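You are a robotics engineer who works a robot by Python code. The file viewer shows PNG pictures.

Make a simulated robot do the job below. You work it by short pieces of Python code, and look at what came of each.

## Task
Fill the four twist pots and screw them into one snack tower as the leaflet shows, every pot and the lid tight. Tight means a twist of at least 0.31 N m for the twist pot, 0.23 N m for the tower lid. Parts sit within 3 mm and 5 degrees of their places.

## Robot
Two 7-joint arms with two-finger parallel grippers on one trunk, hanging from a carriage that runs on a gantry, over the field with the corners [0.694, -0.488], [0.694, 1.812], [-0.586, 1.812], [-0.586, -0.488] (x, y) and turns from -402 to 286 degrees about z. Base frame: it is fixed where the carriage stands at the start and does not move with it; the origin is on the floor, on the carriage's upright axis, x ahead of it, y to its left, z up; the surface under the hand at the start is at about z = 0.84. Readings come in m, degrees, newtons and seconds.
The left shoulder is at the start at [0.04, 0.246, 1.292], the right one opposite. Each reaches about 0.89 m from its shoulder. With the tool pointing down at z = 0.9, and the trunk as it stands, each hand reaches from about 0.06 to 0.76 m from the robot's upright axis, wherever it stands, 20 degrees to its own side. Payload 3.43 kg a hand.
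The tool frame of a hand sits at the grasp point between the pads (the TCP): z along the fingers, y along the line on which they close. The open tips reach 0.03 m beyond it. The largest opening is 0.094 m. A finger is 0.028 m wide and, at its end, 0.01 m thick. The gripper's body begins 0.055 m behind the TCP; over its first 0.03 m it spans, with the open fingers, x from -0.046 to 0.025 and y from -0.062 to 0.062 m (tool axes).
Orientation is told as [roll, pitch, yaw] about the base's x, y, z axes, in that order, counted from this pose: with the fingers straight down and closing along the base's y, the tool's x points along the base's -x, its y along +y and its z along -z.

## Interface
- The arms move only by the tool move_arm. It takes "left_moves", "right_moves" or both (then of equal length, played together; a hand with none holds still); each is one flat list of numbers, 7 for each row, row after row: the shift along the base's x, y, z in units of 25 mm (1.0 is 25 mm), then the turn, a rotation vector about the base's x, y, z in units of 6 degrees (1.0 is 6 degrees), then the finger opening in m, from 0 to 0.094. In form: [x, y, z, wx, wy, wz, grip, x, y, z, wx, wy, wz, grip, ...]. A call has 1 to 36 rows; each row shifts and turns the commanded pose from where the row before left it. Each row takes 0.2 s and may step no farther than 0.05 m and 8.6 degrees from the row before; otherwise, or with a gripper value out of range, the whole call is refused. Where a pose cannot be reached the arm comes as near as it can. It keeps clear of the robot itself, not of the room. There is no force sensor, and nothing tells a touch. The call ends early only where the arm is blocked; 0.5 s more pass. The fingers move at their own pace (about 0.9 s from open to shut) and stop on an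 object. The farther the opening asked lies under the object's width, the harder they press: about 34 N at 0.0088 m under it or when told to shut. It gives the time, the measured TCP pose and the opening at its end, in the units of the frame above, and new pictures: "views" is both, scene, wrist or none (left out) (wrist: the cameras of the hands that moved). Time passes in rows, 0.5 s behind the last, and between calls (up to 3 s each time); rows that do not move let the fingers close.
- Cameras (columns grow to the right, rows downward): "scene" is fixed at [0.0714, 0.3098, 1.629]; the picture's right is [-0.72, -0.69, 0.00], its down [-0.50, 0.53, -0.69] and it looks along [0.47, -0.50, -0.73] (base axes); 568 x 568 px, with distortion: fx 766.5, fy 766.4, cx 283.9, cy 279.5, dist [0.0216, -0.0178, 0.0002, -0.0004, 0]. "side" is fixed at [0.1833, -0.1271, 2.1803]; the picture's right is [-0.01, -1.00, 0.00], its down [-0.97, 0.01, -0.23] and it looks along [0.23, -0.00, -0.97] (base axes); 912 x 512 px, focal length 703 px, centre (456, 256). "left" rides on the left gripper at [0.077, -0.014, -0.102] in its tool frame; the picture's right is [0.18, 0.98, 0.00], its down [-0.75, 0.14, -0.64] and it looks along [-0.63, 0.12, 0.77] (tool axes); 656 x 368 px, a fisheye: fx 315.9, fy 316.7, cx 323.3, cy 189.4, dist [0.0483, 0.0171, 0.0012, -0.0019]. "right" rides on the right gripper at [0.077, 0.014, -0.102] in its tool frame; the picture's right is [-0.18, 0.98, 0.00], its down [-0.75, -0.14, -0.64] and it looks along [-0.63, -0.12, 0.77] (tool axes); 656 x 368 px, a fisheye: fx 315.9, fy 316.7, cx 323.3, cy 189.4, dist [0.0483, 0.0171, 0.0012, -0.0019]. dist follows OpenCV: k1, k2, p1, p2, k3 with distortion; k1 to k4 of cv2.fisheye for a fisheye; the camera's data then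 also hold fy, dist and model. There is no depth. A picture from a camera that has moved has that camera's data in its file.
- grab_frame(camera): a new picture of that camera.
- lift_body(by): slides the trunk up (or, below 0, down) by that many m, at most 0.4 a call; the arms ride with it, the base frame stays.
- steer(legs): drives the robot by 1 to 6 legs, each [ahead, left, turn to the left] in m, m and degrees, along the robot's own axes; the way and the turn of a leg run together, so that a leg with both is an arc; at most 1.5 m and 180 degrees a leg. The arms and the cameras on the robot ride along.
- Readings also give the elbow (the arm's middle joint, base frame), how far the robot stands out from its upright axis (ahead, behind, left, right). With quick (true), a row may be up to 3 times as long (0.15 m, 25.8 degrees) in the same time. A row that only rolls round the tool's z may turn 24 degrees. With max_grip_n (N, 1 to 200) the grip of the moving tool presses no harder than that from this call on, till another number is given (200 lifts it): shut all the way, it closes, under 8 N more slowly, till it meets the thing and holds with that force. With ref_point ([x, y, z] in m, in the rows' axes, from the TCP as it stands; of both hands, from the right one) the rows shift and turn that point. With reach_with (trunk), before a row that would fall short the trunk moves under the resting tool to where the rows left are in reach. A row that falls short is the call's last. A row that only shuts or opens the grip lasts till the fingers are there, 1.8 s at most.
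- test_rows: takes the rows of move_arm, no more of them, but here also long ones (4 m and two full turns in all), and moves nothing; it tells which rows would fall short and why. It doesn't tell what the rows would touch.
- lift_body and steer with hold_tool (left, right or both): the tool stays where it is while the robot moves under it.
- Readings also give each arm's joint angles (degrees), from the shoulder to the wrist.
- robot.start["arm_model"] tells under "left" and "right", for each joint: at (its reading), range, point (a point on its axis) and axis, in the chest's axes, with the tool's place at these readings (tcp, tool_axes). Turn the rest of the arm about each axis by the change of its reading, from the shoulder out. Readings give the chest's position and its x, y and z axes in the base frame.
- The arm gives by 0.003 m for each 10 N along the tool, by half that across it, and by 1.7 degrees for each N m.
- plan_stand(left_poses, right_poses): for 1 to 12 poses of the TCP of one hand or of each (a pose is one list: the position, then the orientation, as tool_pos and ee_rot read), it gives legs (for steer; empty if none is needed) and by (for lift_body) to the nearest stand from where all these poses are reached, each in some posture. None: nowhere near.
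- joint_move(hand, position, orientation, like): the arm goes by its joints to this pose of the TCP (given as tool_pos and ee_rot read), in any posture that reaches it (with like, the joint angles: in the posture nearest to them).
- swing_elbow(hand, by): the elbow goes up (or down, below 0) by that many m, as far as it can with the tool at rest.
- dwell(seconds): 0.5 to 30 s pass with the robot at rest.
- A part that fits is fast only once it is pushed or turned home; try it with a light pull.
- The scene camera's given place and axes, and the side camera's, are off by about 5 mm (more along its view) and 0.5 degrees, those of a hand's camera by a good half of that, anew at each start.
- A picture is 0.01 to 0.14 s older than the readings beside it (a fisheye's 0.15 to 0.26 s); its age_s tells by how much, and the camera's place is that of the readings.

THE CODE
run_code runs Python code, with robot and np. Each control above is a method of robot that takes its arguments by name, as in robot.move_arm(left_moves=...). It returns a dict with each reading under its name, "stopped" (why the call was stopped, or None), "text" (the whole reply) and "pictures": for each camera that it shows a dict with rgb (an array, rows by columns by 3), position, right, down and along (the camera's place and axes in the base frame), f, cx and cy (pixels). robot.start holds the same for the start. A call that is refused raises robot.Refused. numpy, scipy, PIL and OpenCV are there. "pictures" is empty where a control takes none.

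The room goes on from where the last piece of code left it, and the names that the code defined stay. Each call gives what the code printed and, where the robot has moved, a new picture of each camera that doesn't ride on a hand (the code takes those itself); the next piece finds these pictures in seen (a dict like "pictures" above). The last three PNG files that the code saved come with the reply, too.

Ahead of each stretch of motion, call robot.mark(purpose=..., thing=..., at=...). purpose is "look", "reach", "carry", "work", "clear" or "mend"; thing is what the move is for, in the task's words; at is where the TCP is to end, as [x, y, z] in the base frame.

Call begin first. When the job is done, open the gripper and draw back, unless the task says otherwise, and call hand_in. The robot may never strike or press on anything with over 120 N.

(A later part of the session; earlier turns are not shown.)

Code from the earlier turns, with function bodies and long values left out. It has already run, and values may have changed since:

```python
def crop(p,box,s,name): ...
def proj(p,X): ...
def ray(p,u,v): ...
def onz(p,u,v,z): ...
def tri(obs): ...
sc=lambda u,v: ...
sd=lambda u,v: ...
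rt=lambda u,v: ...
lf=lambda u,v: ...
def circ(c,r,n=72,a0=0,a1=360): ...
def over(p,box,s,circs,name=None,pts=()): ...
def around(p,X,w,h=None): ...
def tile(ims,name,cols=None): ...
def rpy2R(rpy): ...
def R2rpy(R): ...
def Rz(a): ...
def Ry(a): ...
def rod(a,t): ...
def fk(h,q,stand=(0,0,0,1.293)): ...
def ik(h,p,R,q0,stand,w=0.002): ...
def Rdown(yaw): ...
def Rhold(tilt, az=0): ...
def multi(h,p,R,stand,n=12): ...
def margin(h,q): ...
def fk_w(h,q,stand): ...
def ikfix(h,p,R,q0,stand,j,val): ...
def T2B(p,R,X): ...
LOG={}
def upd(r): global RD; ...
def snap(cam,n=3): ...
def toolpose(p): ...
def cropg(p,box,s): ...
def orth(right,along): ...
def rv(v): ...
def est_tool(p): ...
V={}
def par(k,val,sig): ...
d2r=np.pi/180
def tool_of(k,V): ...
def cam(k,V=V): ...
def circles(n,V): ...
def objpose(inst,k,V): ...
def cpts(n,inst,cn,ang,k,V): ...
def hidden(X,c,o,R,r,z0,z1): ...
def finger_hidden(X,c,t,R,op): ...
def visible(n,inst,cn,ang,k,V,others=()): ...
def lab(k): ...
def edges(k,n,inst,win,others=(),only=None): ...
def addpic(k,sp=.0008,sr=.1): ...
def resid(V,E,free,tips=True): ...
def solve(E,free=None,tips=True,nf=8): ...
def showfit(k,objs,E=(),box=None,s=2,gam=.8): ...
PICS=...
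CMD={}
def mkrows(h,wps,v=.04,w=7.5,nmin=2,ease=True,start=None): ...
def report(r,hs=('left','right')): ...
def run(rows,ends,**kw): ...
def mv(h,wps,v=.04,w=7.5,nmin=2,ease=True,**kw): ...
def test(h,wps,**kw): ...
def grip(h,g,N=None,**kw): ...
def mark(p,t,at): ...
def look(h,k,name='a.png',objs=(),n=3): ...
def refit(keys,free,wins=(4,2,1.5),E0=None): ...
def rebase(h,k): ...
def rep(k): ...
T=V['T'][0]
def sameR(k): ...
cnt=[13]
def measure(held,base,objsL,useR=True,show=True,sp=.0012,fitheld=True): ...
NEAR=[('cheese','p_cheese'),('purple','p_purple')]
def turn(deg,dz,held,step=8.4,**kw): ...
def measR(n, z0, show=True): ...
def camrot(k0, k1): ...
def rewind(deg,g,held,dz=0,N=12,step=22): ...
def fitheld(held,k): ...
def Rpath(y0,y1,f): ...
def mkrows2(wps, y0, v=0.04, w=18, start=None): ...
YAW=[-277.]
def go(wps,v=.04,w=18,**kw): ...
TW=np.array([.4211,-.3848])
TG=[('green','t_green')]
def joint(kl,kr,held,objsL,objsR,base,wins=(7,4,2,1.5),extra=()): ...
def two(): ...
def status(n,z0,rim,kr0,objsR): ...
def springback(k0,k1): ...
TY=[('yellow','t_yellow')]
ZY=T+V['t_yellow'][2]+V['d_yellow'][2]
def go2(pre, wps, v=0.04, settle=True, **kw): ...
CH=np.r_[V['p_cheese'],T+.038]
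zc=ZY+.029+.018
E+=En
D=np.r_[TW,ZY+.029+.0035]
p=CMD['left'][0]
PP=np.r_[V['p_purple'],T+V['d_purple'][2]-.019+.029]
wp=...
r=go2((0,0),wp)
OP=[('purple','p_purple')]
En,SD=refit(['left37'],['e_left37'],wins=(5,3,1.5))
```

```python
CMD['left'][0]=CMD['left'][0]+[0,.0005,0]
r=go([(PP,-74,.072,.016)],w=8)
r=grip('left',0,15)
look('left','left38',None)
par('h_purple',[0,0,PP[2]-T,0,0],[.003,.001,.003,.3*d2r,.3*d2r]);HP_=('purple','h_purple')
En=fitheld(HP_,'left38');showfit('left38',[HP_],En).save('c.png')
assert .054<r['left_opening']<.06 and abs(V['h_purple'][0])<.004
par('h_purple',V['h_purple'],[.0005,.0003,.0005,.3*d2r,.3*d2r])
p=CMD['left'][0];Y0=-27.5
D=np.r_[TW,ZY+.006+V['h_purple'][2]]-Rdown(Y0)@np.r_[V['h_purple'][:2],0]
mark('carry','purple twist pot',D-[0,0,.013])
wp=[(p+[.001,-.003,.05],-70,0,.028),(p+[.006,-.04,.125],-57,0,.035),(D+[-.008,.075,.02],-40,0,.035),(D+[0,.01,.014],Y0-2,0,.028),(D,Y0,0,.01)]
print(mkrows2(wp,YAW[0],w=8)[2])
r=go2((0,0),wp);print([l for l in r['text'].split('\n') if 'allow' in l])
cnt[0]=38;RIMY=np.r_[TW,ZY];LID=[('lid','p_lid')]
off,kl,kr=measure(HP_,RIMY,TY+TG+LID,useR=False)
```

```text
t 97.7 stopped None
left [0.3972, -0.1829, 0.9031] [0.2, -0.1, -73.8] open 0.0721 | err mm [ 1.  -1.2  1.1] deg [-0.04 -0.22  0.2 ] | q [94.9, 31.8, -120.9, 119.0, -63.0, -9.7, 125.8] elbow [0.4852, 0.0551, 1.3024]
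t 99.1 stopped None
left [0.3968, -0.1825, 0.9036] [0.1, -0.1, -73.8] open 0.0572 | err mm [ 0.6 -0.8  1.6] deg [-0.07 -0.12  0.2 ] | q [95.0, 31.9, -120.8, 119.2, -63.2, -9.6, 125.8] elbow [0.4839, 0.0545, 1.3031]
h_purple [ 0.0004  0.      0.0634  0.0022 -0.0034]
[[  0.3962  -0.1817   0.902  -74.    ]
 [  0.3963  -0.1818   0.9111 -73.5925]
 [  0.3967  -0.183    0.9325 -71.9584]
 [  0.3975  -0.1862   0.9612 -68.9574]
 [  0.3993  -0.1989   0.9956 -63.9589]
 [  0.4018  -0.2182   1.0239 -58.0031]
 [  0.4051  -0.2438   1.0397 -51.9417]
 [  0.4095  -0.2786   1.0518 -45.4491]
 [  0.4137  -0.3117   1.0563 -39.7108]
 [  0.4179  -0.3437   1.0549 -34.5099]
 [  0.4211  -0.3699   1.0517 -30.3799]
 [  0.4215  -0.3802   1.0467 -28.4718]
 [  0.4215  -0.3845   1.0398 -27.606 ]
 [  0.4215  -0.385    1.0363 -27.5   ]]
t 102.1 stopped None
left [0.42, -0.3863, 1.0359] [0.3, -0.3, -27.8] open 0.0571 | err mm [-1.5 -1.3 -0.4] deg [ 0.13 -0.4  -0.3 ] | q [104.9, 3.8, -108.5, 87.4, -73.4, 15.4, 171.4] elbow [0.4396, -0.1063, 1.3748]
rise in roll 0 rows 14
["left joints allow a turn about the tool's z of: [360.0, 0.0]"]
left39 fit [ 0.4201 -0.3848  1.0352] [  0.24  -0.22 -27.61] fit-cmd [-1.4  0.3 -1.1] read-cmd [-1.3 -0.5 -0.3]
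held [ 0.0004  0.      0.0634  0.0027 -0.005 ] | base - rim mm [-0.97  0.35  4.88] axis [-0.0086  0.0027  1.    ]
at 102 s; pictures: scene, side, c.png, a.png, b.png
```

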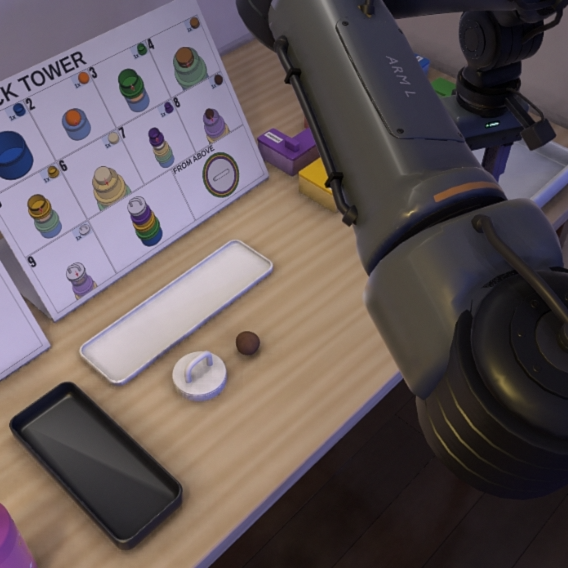

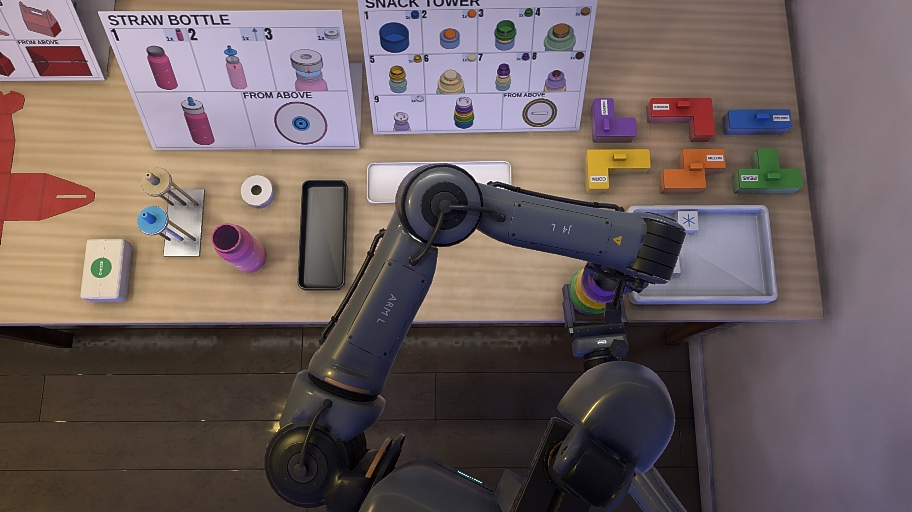

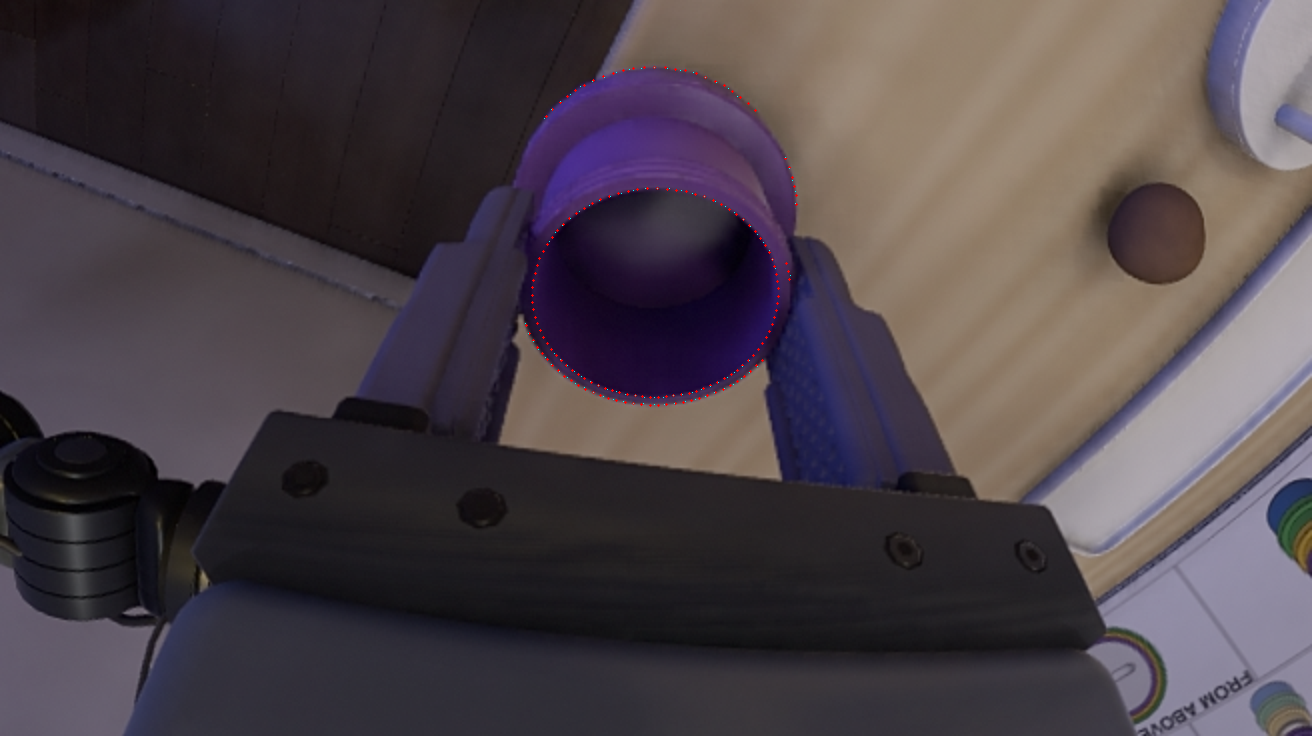

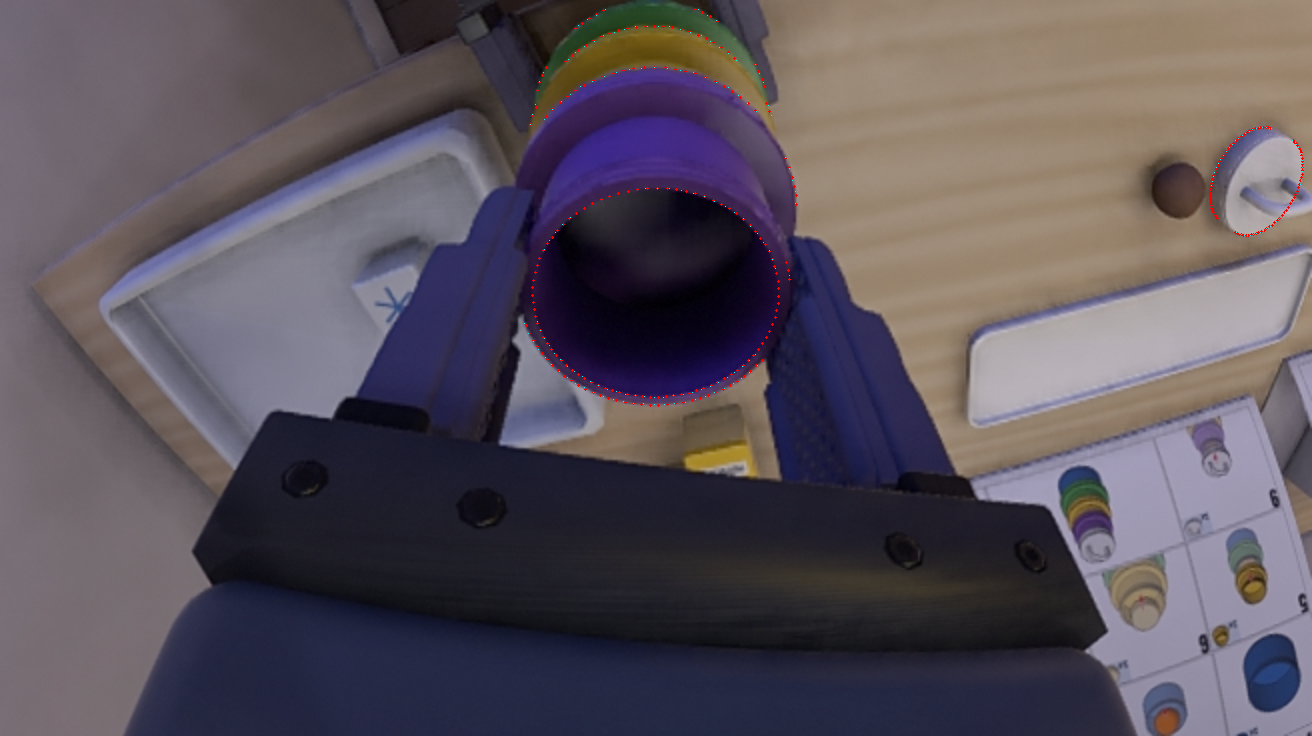

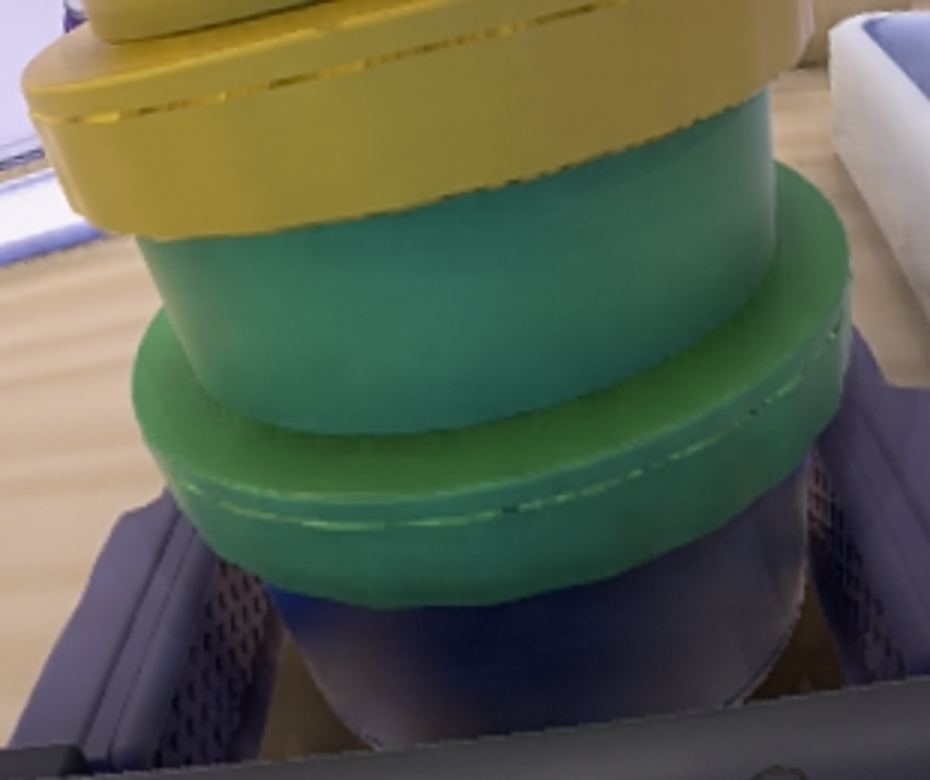

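```python
def seat(off,extra=.009,k=.9):
    p=CMD['left'][0];dz=-(off[2]+extra);d=-k*off[:2]
    ds=[[d[0],d[1],dz*.1],[0,0,dz*.3],[0,0,dz*.38],[0,0,dz*.22],[0,0,0]]
    r=run({'left':[np.r_[np.array(x)/.025,0,0,0,0] for x in ds]},{'left':[p+[d[0],d[1],dz],CMD['left'][1],0]});report(r,['right']);return r
r=seat(off)
off,kl,kr=measure(HP_,RIMY,TY+TG+LID,useR=False);kr0=kr
```

```text
t 103.4 stopped None
left [0.422, -0.3856, 1.0236] [0.2, 0.0, -27.3] open 0.0571 | err mm [-0.4 -0.3  1.2] deg [ 0.18 -0.09  0.2 ] | q [103.6, 3.6, -109.1, 86.5, -72.8, 14.6, 171.2] elbow [0.4403, -0.1082, 1.3631]
t 103.4 stopped None
right [0.4072, -0.3854, 0.8607] [-0.8, 84.9, -175.9] open 0.0813 | err mm [ 1.   0.3 -0.6] deg [ 0.06  0.11 -0.1 ] | q [7.1, 29.3, -63.1, 96.9, 30.3, -1.4, -155.0] elbow [-0.0875, -0.5474, 0.9883]
left40 fit [ 0.4216 -0.3855  1.0232] [  0.24   0.03 -27.39] fit-cmd [-0.7 -0.2  0.7] read-cmd [-1.  -0.8  1.6]
held [ 0.0005 -0.      0.0634  0.0031 -0.0038] | base - rim mm [ 0.19 -0.26 -7.15] axis [-0.0034  0.0006  1.    ]
at 103 s; pictures: scene, side, a.png, b.png
```

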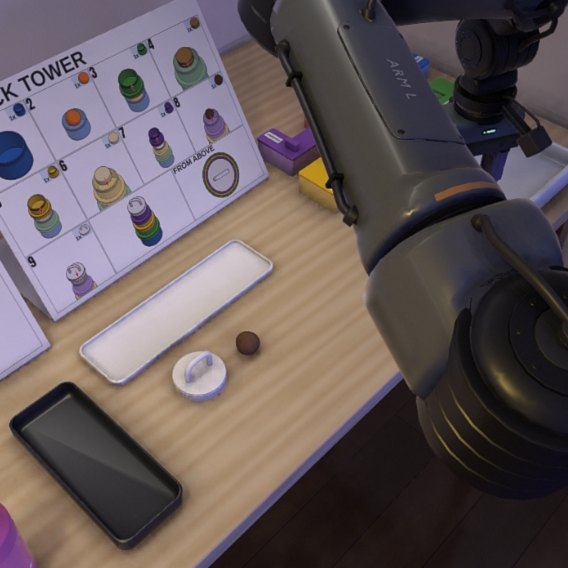

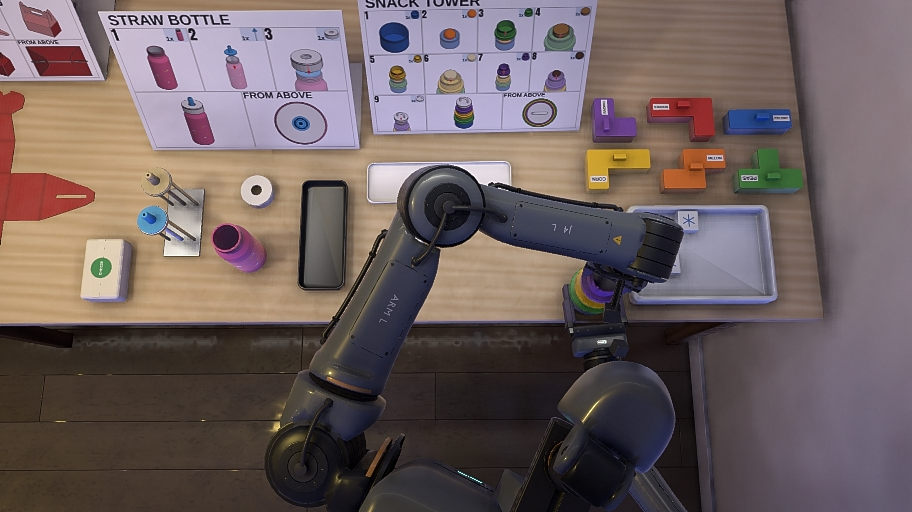

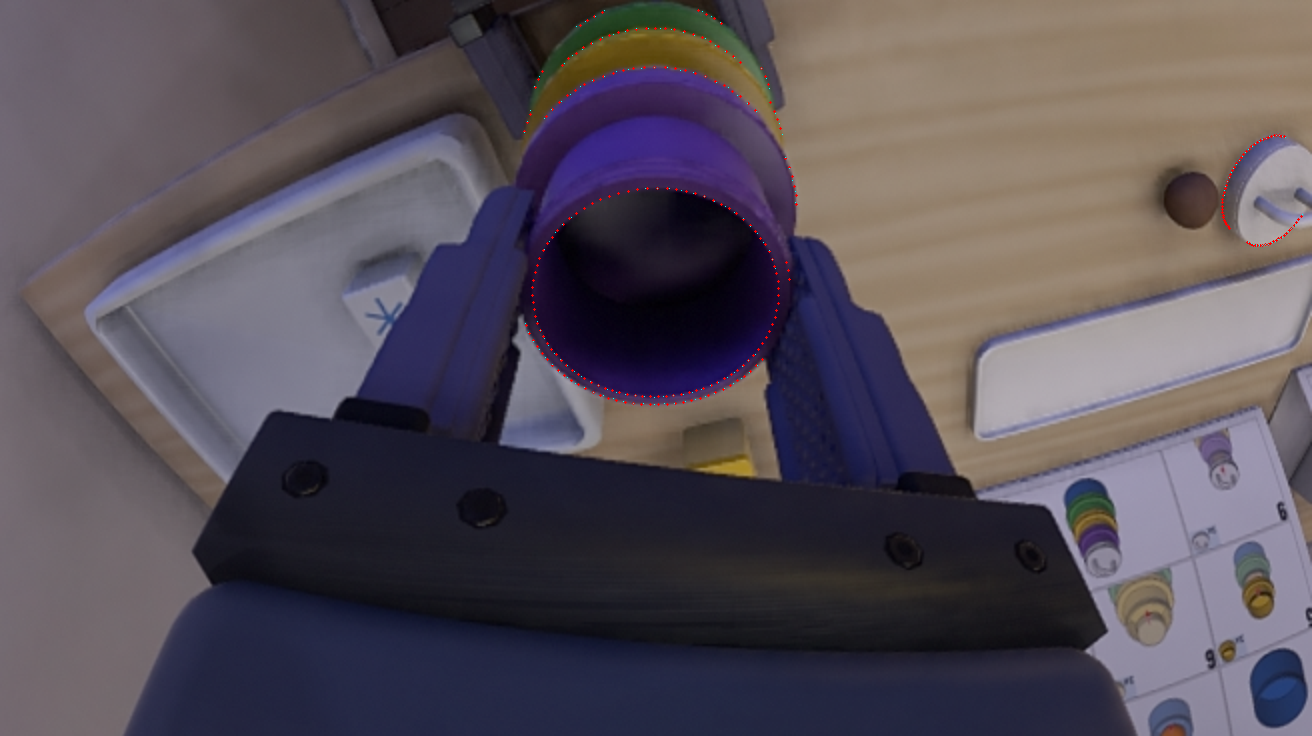

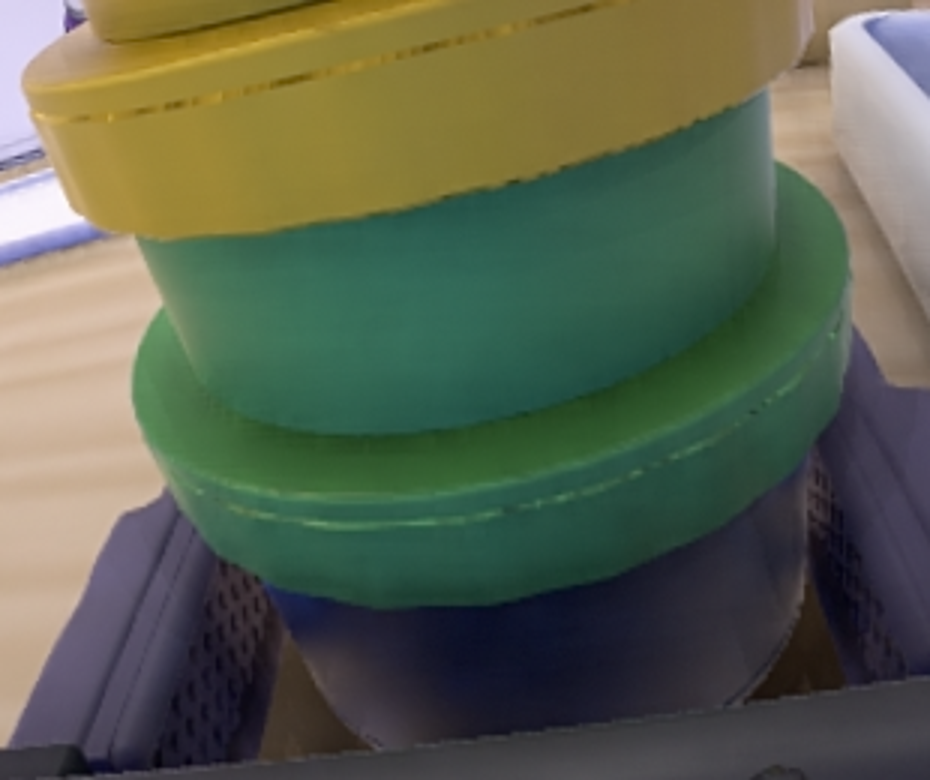

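```python
def turnrows(deg,dz,held,step=16,hold=1):
    p,R,g=CMD['left'];e=np.r_[V[held][:2],0];ax=p+R@e
    n=int(np.ceil(abs(deg)/step))+1;wt=np.ones(n);wt[0]=.6
    if n>4: wt[-2]=.7
    wt[-1]=.35;f=np.cumsum(wt)/wt.sum();rows=[];pp=p;f0=0
    for x in f:
        Ri=Rz(-deg*x)@R;pi=ax+[0,0,dz*x]-Ri@e;rows.append(np.r_[(pi-pp)/.025,0,0,-deg*(x-f0)/6,g]);pp=pi;f0=x
    return np.array(rows+[np.r_[np.zeros(6),g]]*hold),[pp,Ri,g]
def turn2(deg,dz,held,step=16,**kw):
    rows,end=turnrows(deg,dz,held,step);r=run({'left':rows},{'left':end},**kw);YAW[0]-=deg;report(r,['right']);print([l for l in r['text'].split('\n') if 'allow' in l]);return r
for dg in(364,362,360):
    tx=robot.test_rows(left_moves=[float(u) for u in turnrows(dg,-.0033,'h_purple')[0].ravel()])['text'];print(dg,tx)
    if 'every row' in tx: break
mark('work','purple twist pot',CMD['left'][0])
r=turn2(min(dg,362),-.0033,'h_purple')
off,kl,kr=measure(HP_,RIMY,TY+TG+LID,useR=False);camrot(kr0,kr)
```

```text
364 every row is in reach
t 108.6 stopped None
left [0.4209, -0.3855, 1.0191] [0.2, 0.0, -29.4] open 0.0569 | err mm [-1.4 -0.2 -0. ] deg [ 0.17 -0.1   0.1 ] | q [123.6, -7.7, -137.3, 93.2, -36.6, 30.7, -172.1] elbow [0.3759, -0.1426, 1.4563]
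t 108.6 stopped None
right [0.4069, -0.3853, 0.8607] [-1.6, 84.9, -177.1] open 0.0813 | err mm [ 0.7  0.4 -0.6] deg [ 0.13  0.11 -0.51] | q [6.8, 29.0, -63.1, 97.1, 31.0, -1.8, -155.4] elbow [-0.0866, -0.5445, 0.9881]
["left joints allow a turn about the tool's z of: [0.0, -360.0]"]
left41 fit [ 0.4209 -0.3853  1.0192] [  0.16   0.02 -29.36] fit-cmd [-1.4  0.1  0.1] read-cmd [-1.7 -0.6  0.3]
held [-0.0001  0.0001  0.0636  0.0031 -0.0014] | base - rim mm [  0.02  -0.31 -11.32] axis [-0.0007  0.0008  1.    ]
holder yaw by leaflet / tray (deg) [-0.645 -0.554]
at 109 s; pictures: scene, side, a.png, b.png
```

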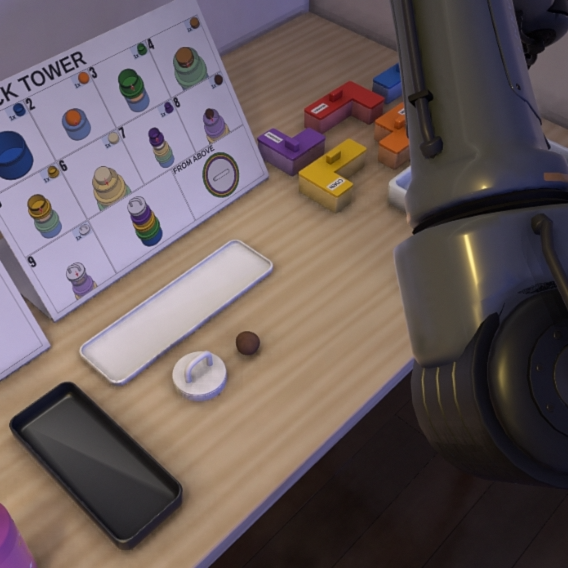

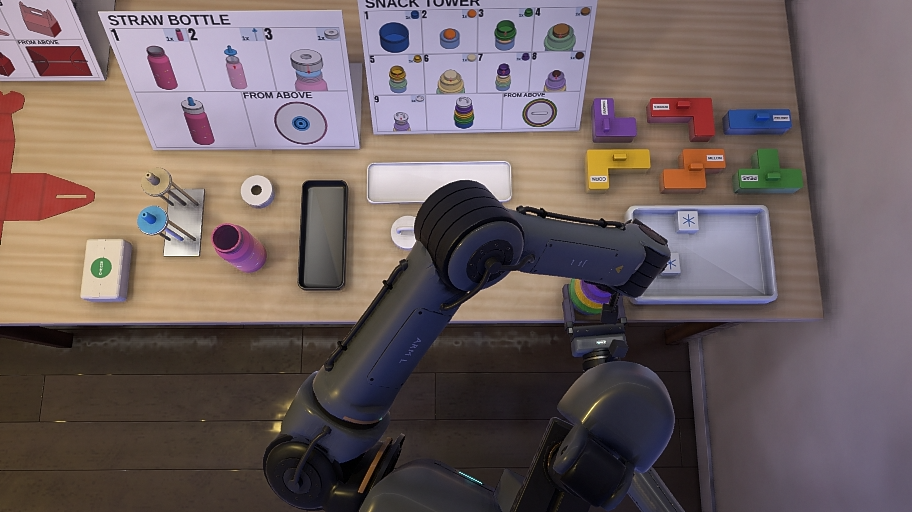

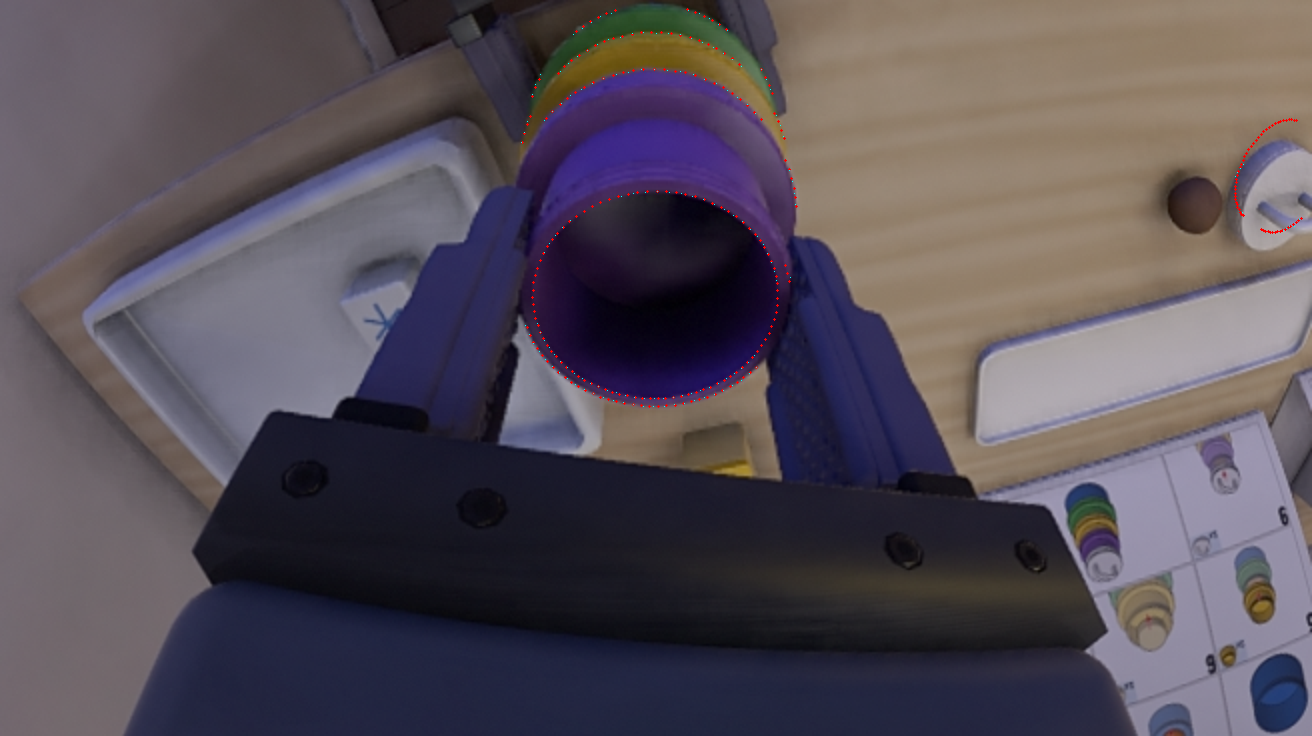

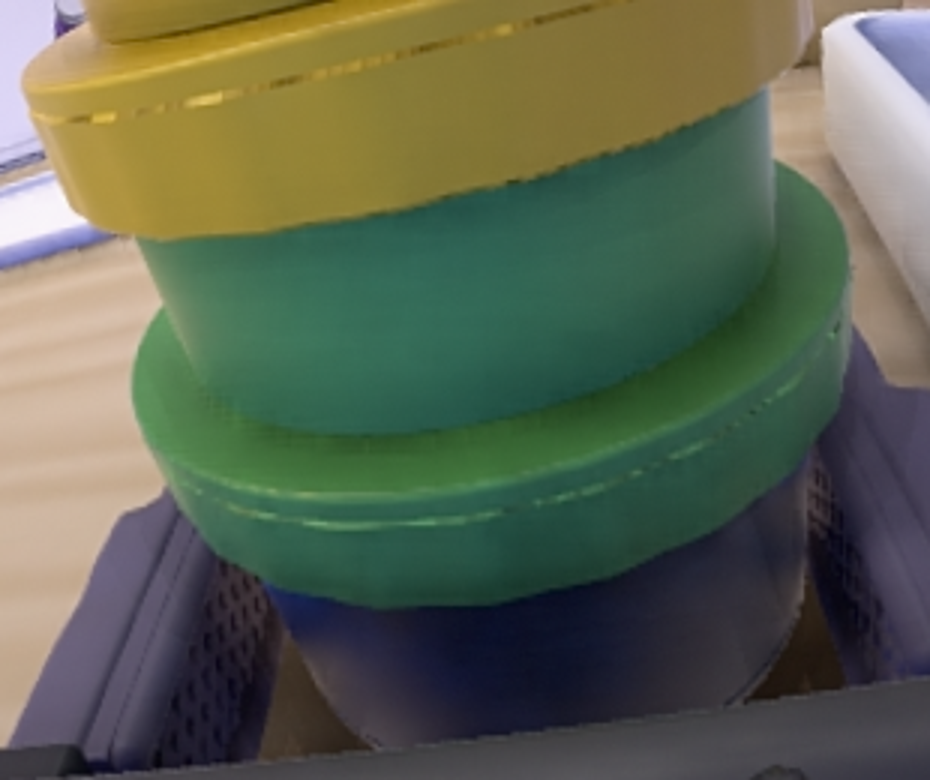

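```python
r=rewind(88,.07,'h_purple',dz=0,N=15);YAW[0]+=88;report(r,['right'])
kl,kr=two();kr0=kr;fitheld(HP_,kl)
r=turn2(40,-.0005,'h_purple',10)
kl,kr=two();camrot(kr0,kr);fitheld(HP_,kl);showfit(kl,[]).save('a.png');showfit(kr,[]).save('b.png')
```

```text
t 111.6 stopped None
left [0.4212, -0.3845, 1.0208] [0.2, 0.1, 58.6] open 0.0568 | err mm [-1.3  0.8  1.7] deg [0.02 0.22 0.1 ] | q [113.2, -0.3, -122.4, 89.8, -57.5, 23.4, -95.4] elbow [0.4193, -0.122, 1.4101]
t 111.6 stopped None
right [0.4072, -0.3854, 0.8608] [-1.1, 84.9, -176.1] open 0.0813 | err mm [ 1.   0.3 -0.5] deg [ 0.09  0.11 -0.  ] | q [7.1, 29.3, -63.1, 97.2, 30.4, -1.7, -155.0] elbow [-0.0848, -0.546, 0.9878]
h_purple [-0.0017  0.0001  0.0642 -0.0019 -0.0034]
t 113.0 stopped None
left [0.4205, -0.3865, 1.0197] [-0.1, -0.1, 19.4] open 0.0575 | err mm [-1.2 -2.   1.1] deg [-0.06 -0.13  0.9 ] | q [117.5, -2.9, -128.5, 91.4, -49.6, 26.4, -130.4] elbow [0.403, -0.1274, 1.4288]
t 113.0 stopped None
right [0.4075, -0.3857, 0.8607] [0.1, 85.0, -176.1] open 0.0813 | err mm [ 1.3  0.  -0.6] deg [-0.01 -0.   -1.2 ] | q [6.7, 28.7, -63.0, 97.0, 31.5, -2.0, -155.7] elbow [-0.0845, -0.5456, 0.987]
["left joints allow a turn about the tool's z of: [50.0, -320.0]"]
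holder yaw by leaflet / tray (deg) [-1.13 -0.85]
h_purple [-0.0003  0.0001  0.0637 -0.     -0.0015]
at 113 s; pictures: scene, side, a.png, b.png
```

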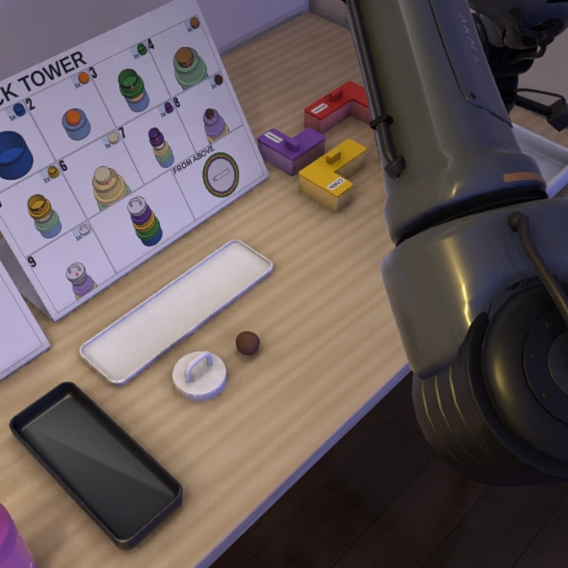

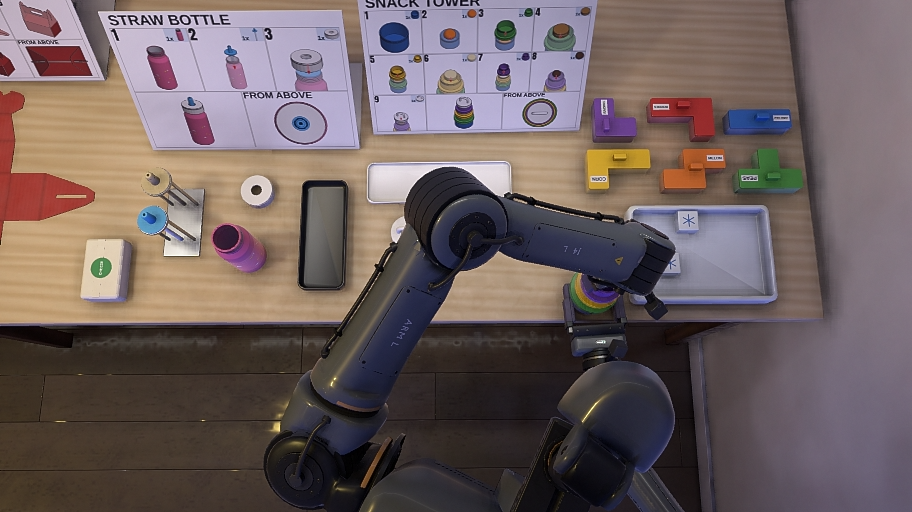

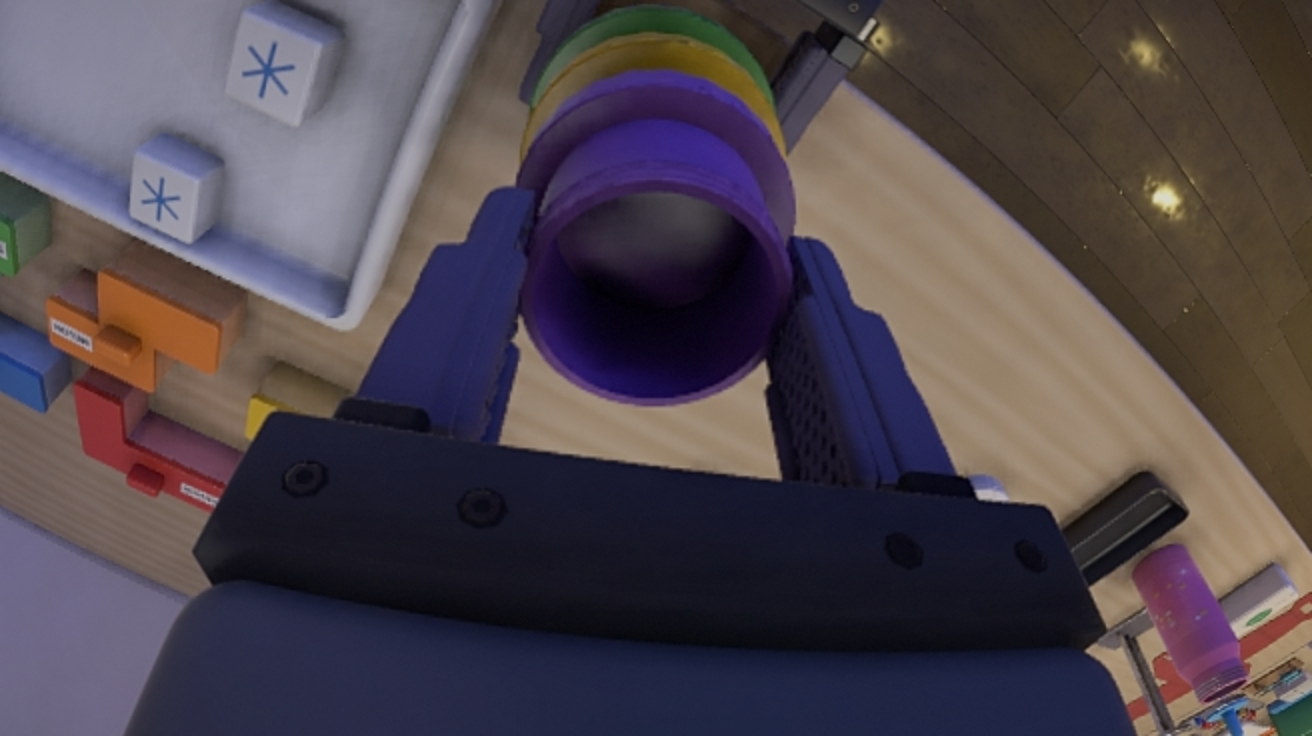

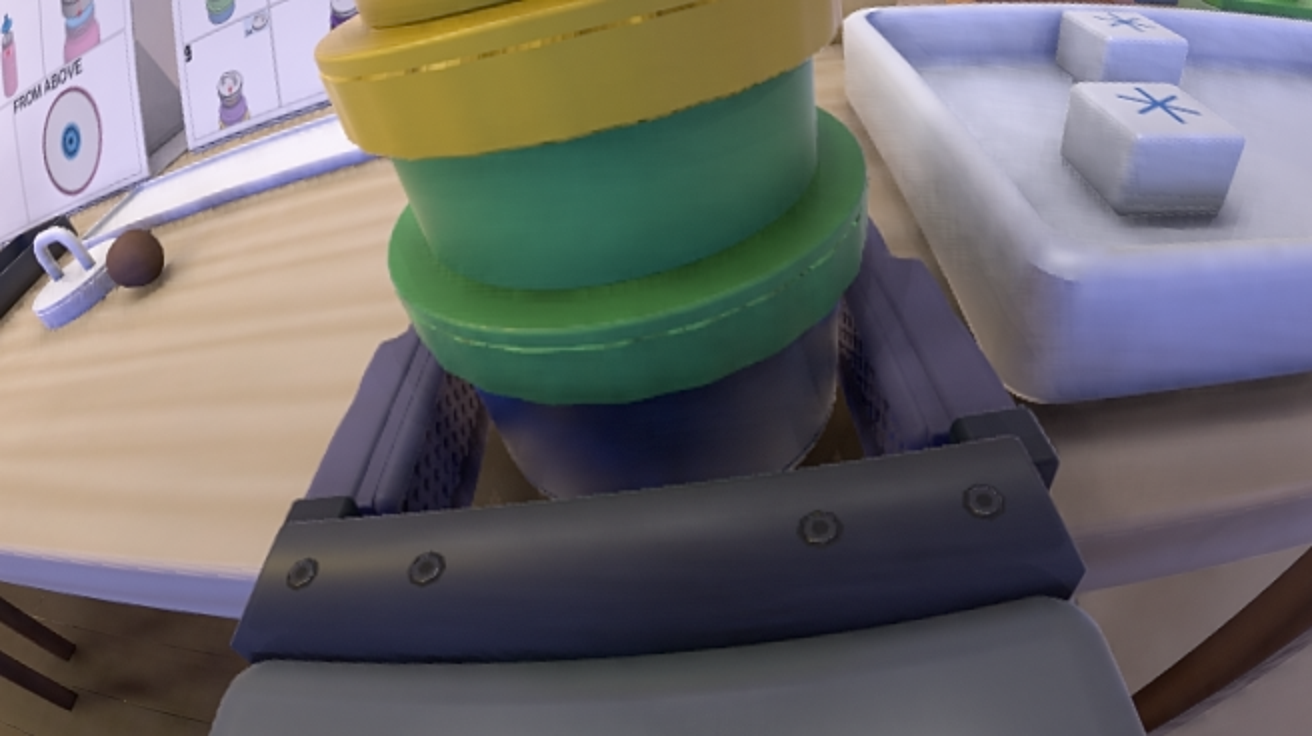

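```python
krT=kr
p=CMD['left'][0];mark('clear','purple twist pot',p+[0,0,.04])
r=grip('left',.074);report(r,['right'])
kl,kr=two();camrot(krT,kr)
par('t_purple',[TW[0],TW[1],ZY-T-.011],[.0015,.0015,.0015]);TP=[('purple','t_purple')]
PICS[kl]=TP+TY+TG;En,SD=refit([kl],['t_purple','e_'+kl],wins=(5,3,1.5));rep(kl);print(V['t_purple'],SD['t_purple'],'overlap',V['t_purple'][2]+T-ZY)
showfit(kl,PICS[kl],En).save('b.png')
ZP=T+V['t_purple'][2]+V['d_purple'][2];print('purple rim',ZP,YAW)
CO=np.r_[V['s_choc'][:2],.8785];mark('reach','chocolate ball',CO)
y=YAW[0]
wp=[(np.r_[p[:2],ZP+.029+.008],y+6,.074,.02),(np.r_[p[:2]+[.014,.04],ZP+.029+.02],y+20,.068,.03),(CO+[-.025,-.06,.12],-272,.054),(CO+[0,0,.05],-255,.05,.03)]
print(mkrows2(wp,y,w=8)[2])
r=go2((0,0),wp)
look('left','left45',None);showfit('left45',LID).save('a.png');print(proj(cam('left45'),V['s_choc'][:3])*2+1)
```

```text
t 113.8 stopped None
left [0.4202, -0.3863, 1.0193] [0.0, -0.1, 18.4] open 0.0746 | err mm [-1.5 -1.8  0.7] deg [ 0.03 -0.09 -0.1 ] | q [117.6, -3.0, -128.7, 91.4, -49.3, 26.5, -131.3] elbow [0.403, -0.1274, 1.4288]
t 113.8 stopped None
right [0.4071, -0.3849, 0.8607] [-0.3, 84.9, -175.3] open 0.0813 | err mm [ 0.9  0.8 -0.6] deg [ 0.02  0.1  -0.  ] | q [7.1, 29.3, -63.2, 97.2, 30.3, -1.5, -155.1] elbow [-0.0855, -0.551, 0.9852]
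holder yaw by leaflet / tray (deg) [1.278 1.089]
left44 fit [ 0.4209 -0.3861  1.0188] [ 0.02 -0.09 18.42] fit-cmd [-0.8 -1.6  0.2] read-cmd [-1.8 -1.5  0.8]
[ 0.421  -0.3848  0.1168] [0.0003 0.0003 0.0009] overlap -0.010481068869630406
purple rim 1.0088447781952168 [-341.5]
[[   0.4217   -0.3845    1.0186 -341.5   ]
 [   0.4217   -0.3845    1.0269 -340.4209]
 [   0.4217   -0.3845    1.0422 -337.0265]
 [   0.4247   -0.3757    1.0523 -330.8523]
 [   0.4342   -0.3486    1.0577 -322.7633]
 [   0.4435   -0.3237    1.0564 -315.0756]
 [   0.4542   -0.2962    1.0514 -307.119 ]
 [   0.4659   -0.2672    1.0434 -299.0813]
 [   0.4778   -0.2379    1.0332 -291.1865]
 [   0.4894   -0.2097    1.0213 -283.6588]
 [   0.5      -0.1839    1.0084 -276.7222]
 [   0.5091   -0.1618    0.9951 -270.5869]
 [   0.5172   -0.1424    0.9778 -265.0918]
 [   0.5245   -0.1248    0.9562 -260.1106]
 [   0.5299   -0.1121    0.9371 -256.4865]
 [   0.5321   -0.1069    0.9285 -255.    ]]
t 117.2 stopped None
left [0.5324, -0.1069, 0.9279] [0.4, 0.0, 104.8] open 0.0512 | err mm [ 0.3 -0.  -0.6] deg [-0.1   0.39 -0.2 ] | q [102.3, 46.0, -124.8, 105.8, -62.9, 1.8, -81.9] elbow [0.4686, 0.1381, 1.3244]
rise in roll 0 rows 16
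[[653.2795 189.3941]]
at 117 s; pictures: scene, side, b.png, a.png
```

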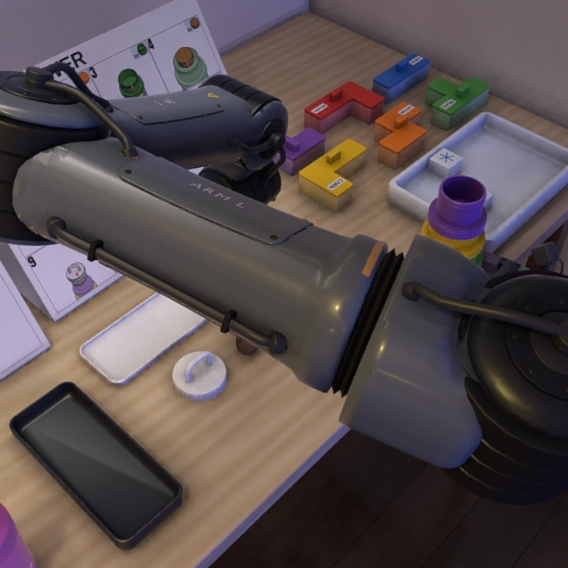

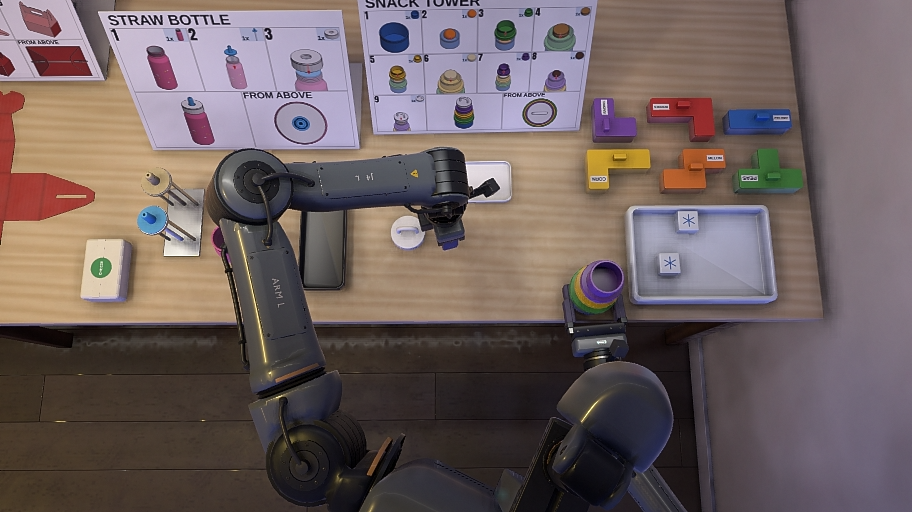

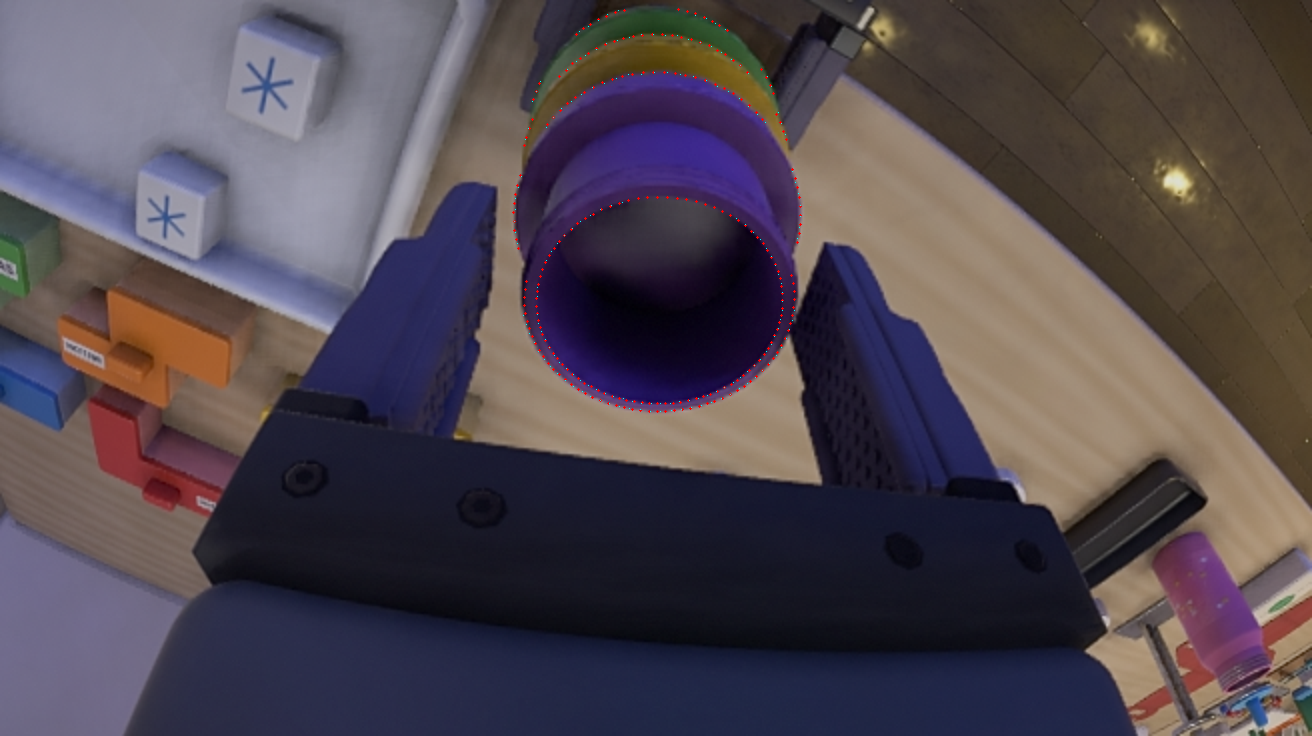

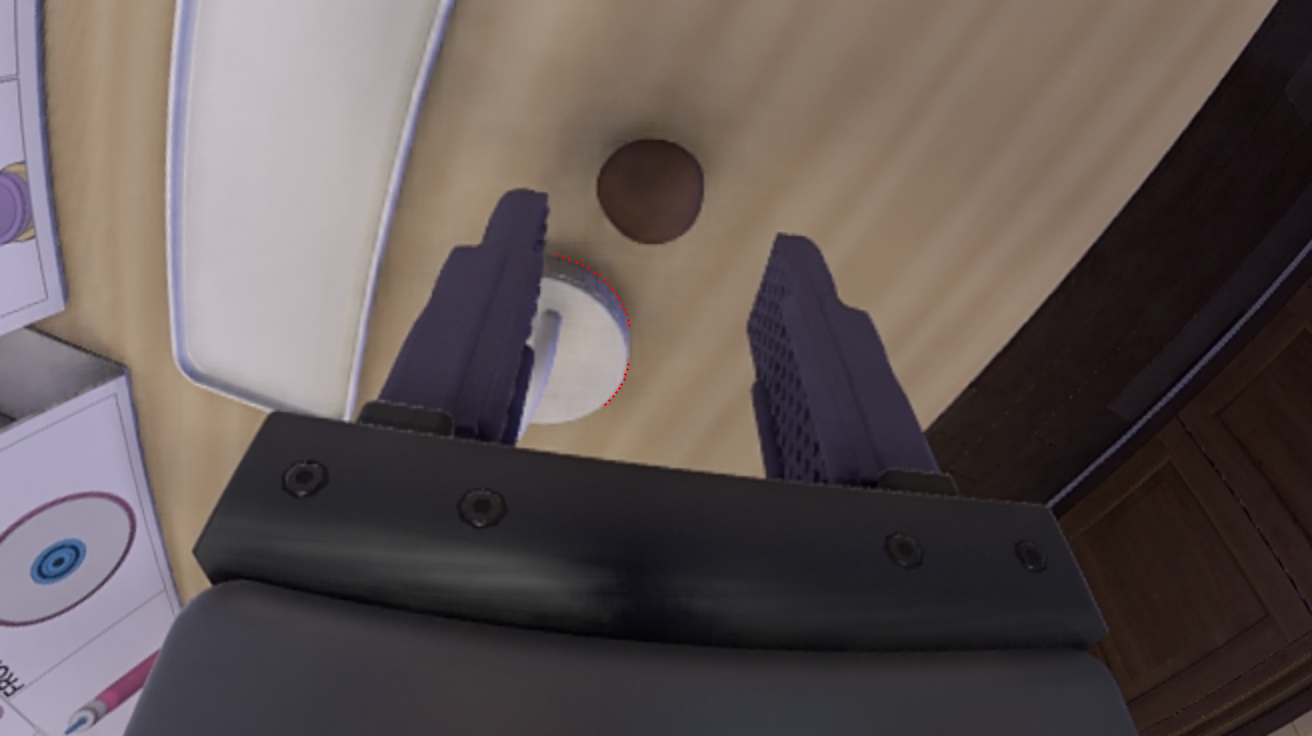

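```python
r=go([(CO+[.0003,.0005,-.001],-255,.046,.02)],w=8)
r=grip('left',0,8)
look('left','left46',None);showfit('left46',[]).save('b.png')
assert .026<r['left_opening']<.035
p=CMD['left'][0];D=np.r_[TW,ZP+.029+.003]
mark('carry','chocolate ball',D)
wp=[(p+[-.003,-.008,.05],-251,0,.03),(p+[-.035,-.09,.15],-232,0),(D+[.022,.06,.035],-203,0),(D+[.001,.004,.022],-191,0,.028),(D,-188,0,.012)]
print(mkrows2(wp,YAW[0],w=8)[2])
r=go2((0,0),wp)
look('left','left47',None);PICS['left47']=TP+TY+TG;En,SD=refit(['left47'],['e_left47'],wins=(5,3,1.5));rep('left47');showfit('left47',PICS['left47'],En).save('a.png')
```

```text
t 119.6 stopped None
left [0.5322, -0.1048, 0.8784] [-0.1, -0.2, 105.1] open 0.0461 | err mm [-0.2  1.6  0.9] deg [ 0.22 -0.04  0.1 ] | q [95.0, 44.5, -125.0, 101.7, -58.6, -2.6, -84.0] elbow [0.4738, 0.1288, 1.2959]
t 121.4 stopped None
left [0.5325, -0.1053, 0.8783] [-0.1, -0.2, 105.1] open 0.0308 | err mm [0.1 1.1 0.8] deg [ 0.22 -0.04  0.1 ] | q [94.9, 44.5, -124.9, 101.6, -58.6, -2.6, -84.0] elbow [0.4721, 0.1294, 1.2989]
[[   0.5324   -0.1064    0.8775 -255.    ]
 [   0.5322   -0.1068    0.8874 -254.4926]
 [   0.5309   -0.1103    0.9101 -252.748 ]
 [   0.5279   -0.1183    0.939  -249.6448]
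 [   0.5205   -0.1376    0.9711 -244.8876]
 [   0.5099   -0.1649    1.002  -238.9241]
 [   0.4983   -0.194     1.026  -232.5264]
 [   0.4855   -0.2248    1.0438 -225.4918]
 [   0.4702   -0.2602    1.0601 -217.4417]
 [   0.455    -0.2957    1.0717 -209.4419]
 [   0.4423   -0.3268    1.0758 -202.5582]
 [   0.4305   -0.3577    1.072  -196.3222]
 [   0.4226   -0.3793    1.0645 -191.5746]
 [   0.4215   -0.3833    1.0554 -189.2538]
 [   0.4211   -0.3846    1.0456 -188.1352]
 [   0.4211   -0.3848    1.0408 -188.    ]]
t 124.9 stopped None
left [0.4214, -0.3823, 1.0416] [0.3, -0.1, 172.1] open 0.0308 | err mm [0.3 2.5 0.8] deg [-0.28  0.14  0.1 ] | q [109.2, 3.6, -112.7, 89.1, -68.6, 19.5, 13.2] elbow [0.4344, -0.1026, 1.3901]
rise in roll 0 rows 16
left47 fit [ 0.4226 -0.3825  1.0412] [  0.28   0.03 172.11] fit-cmd [1.5 2.3 0.3] read-cmd [0.6 2.  0.8]
at 125 s; pictures: scene, side, b.png, a.png
```

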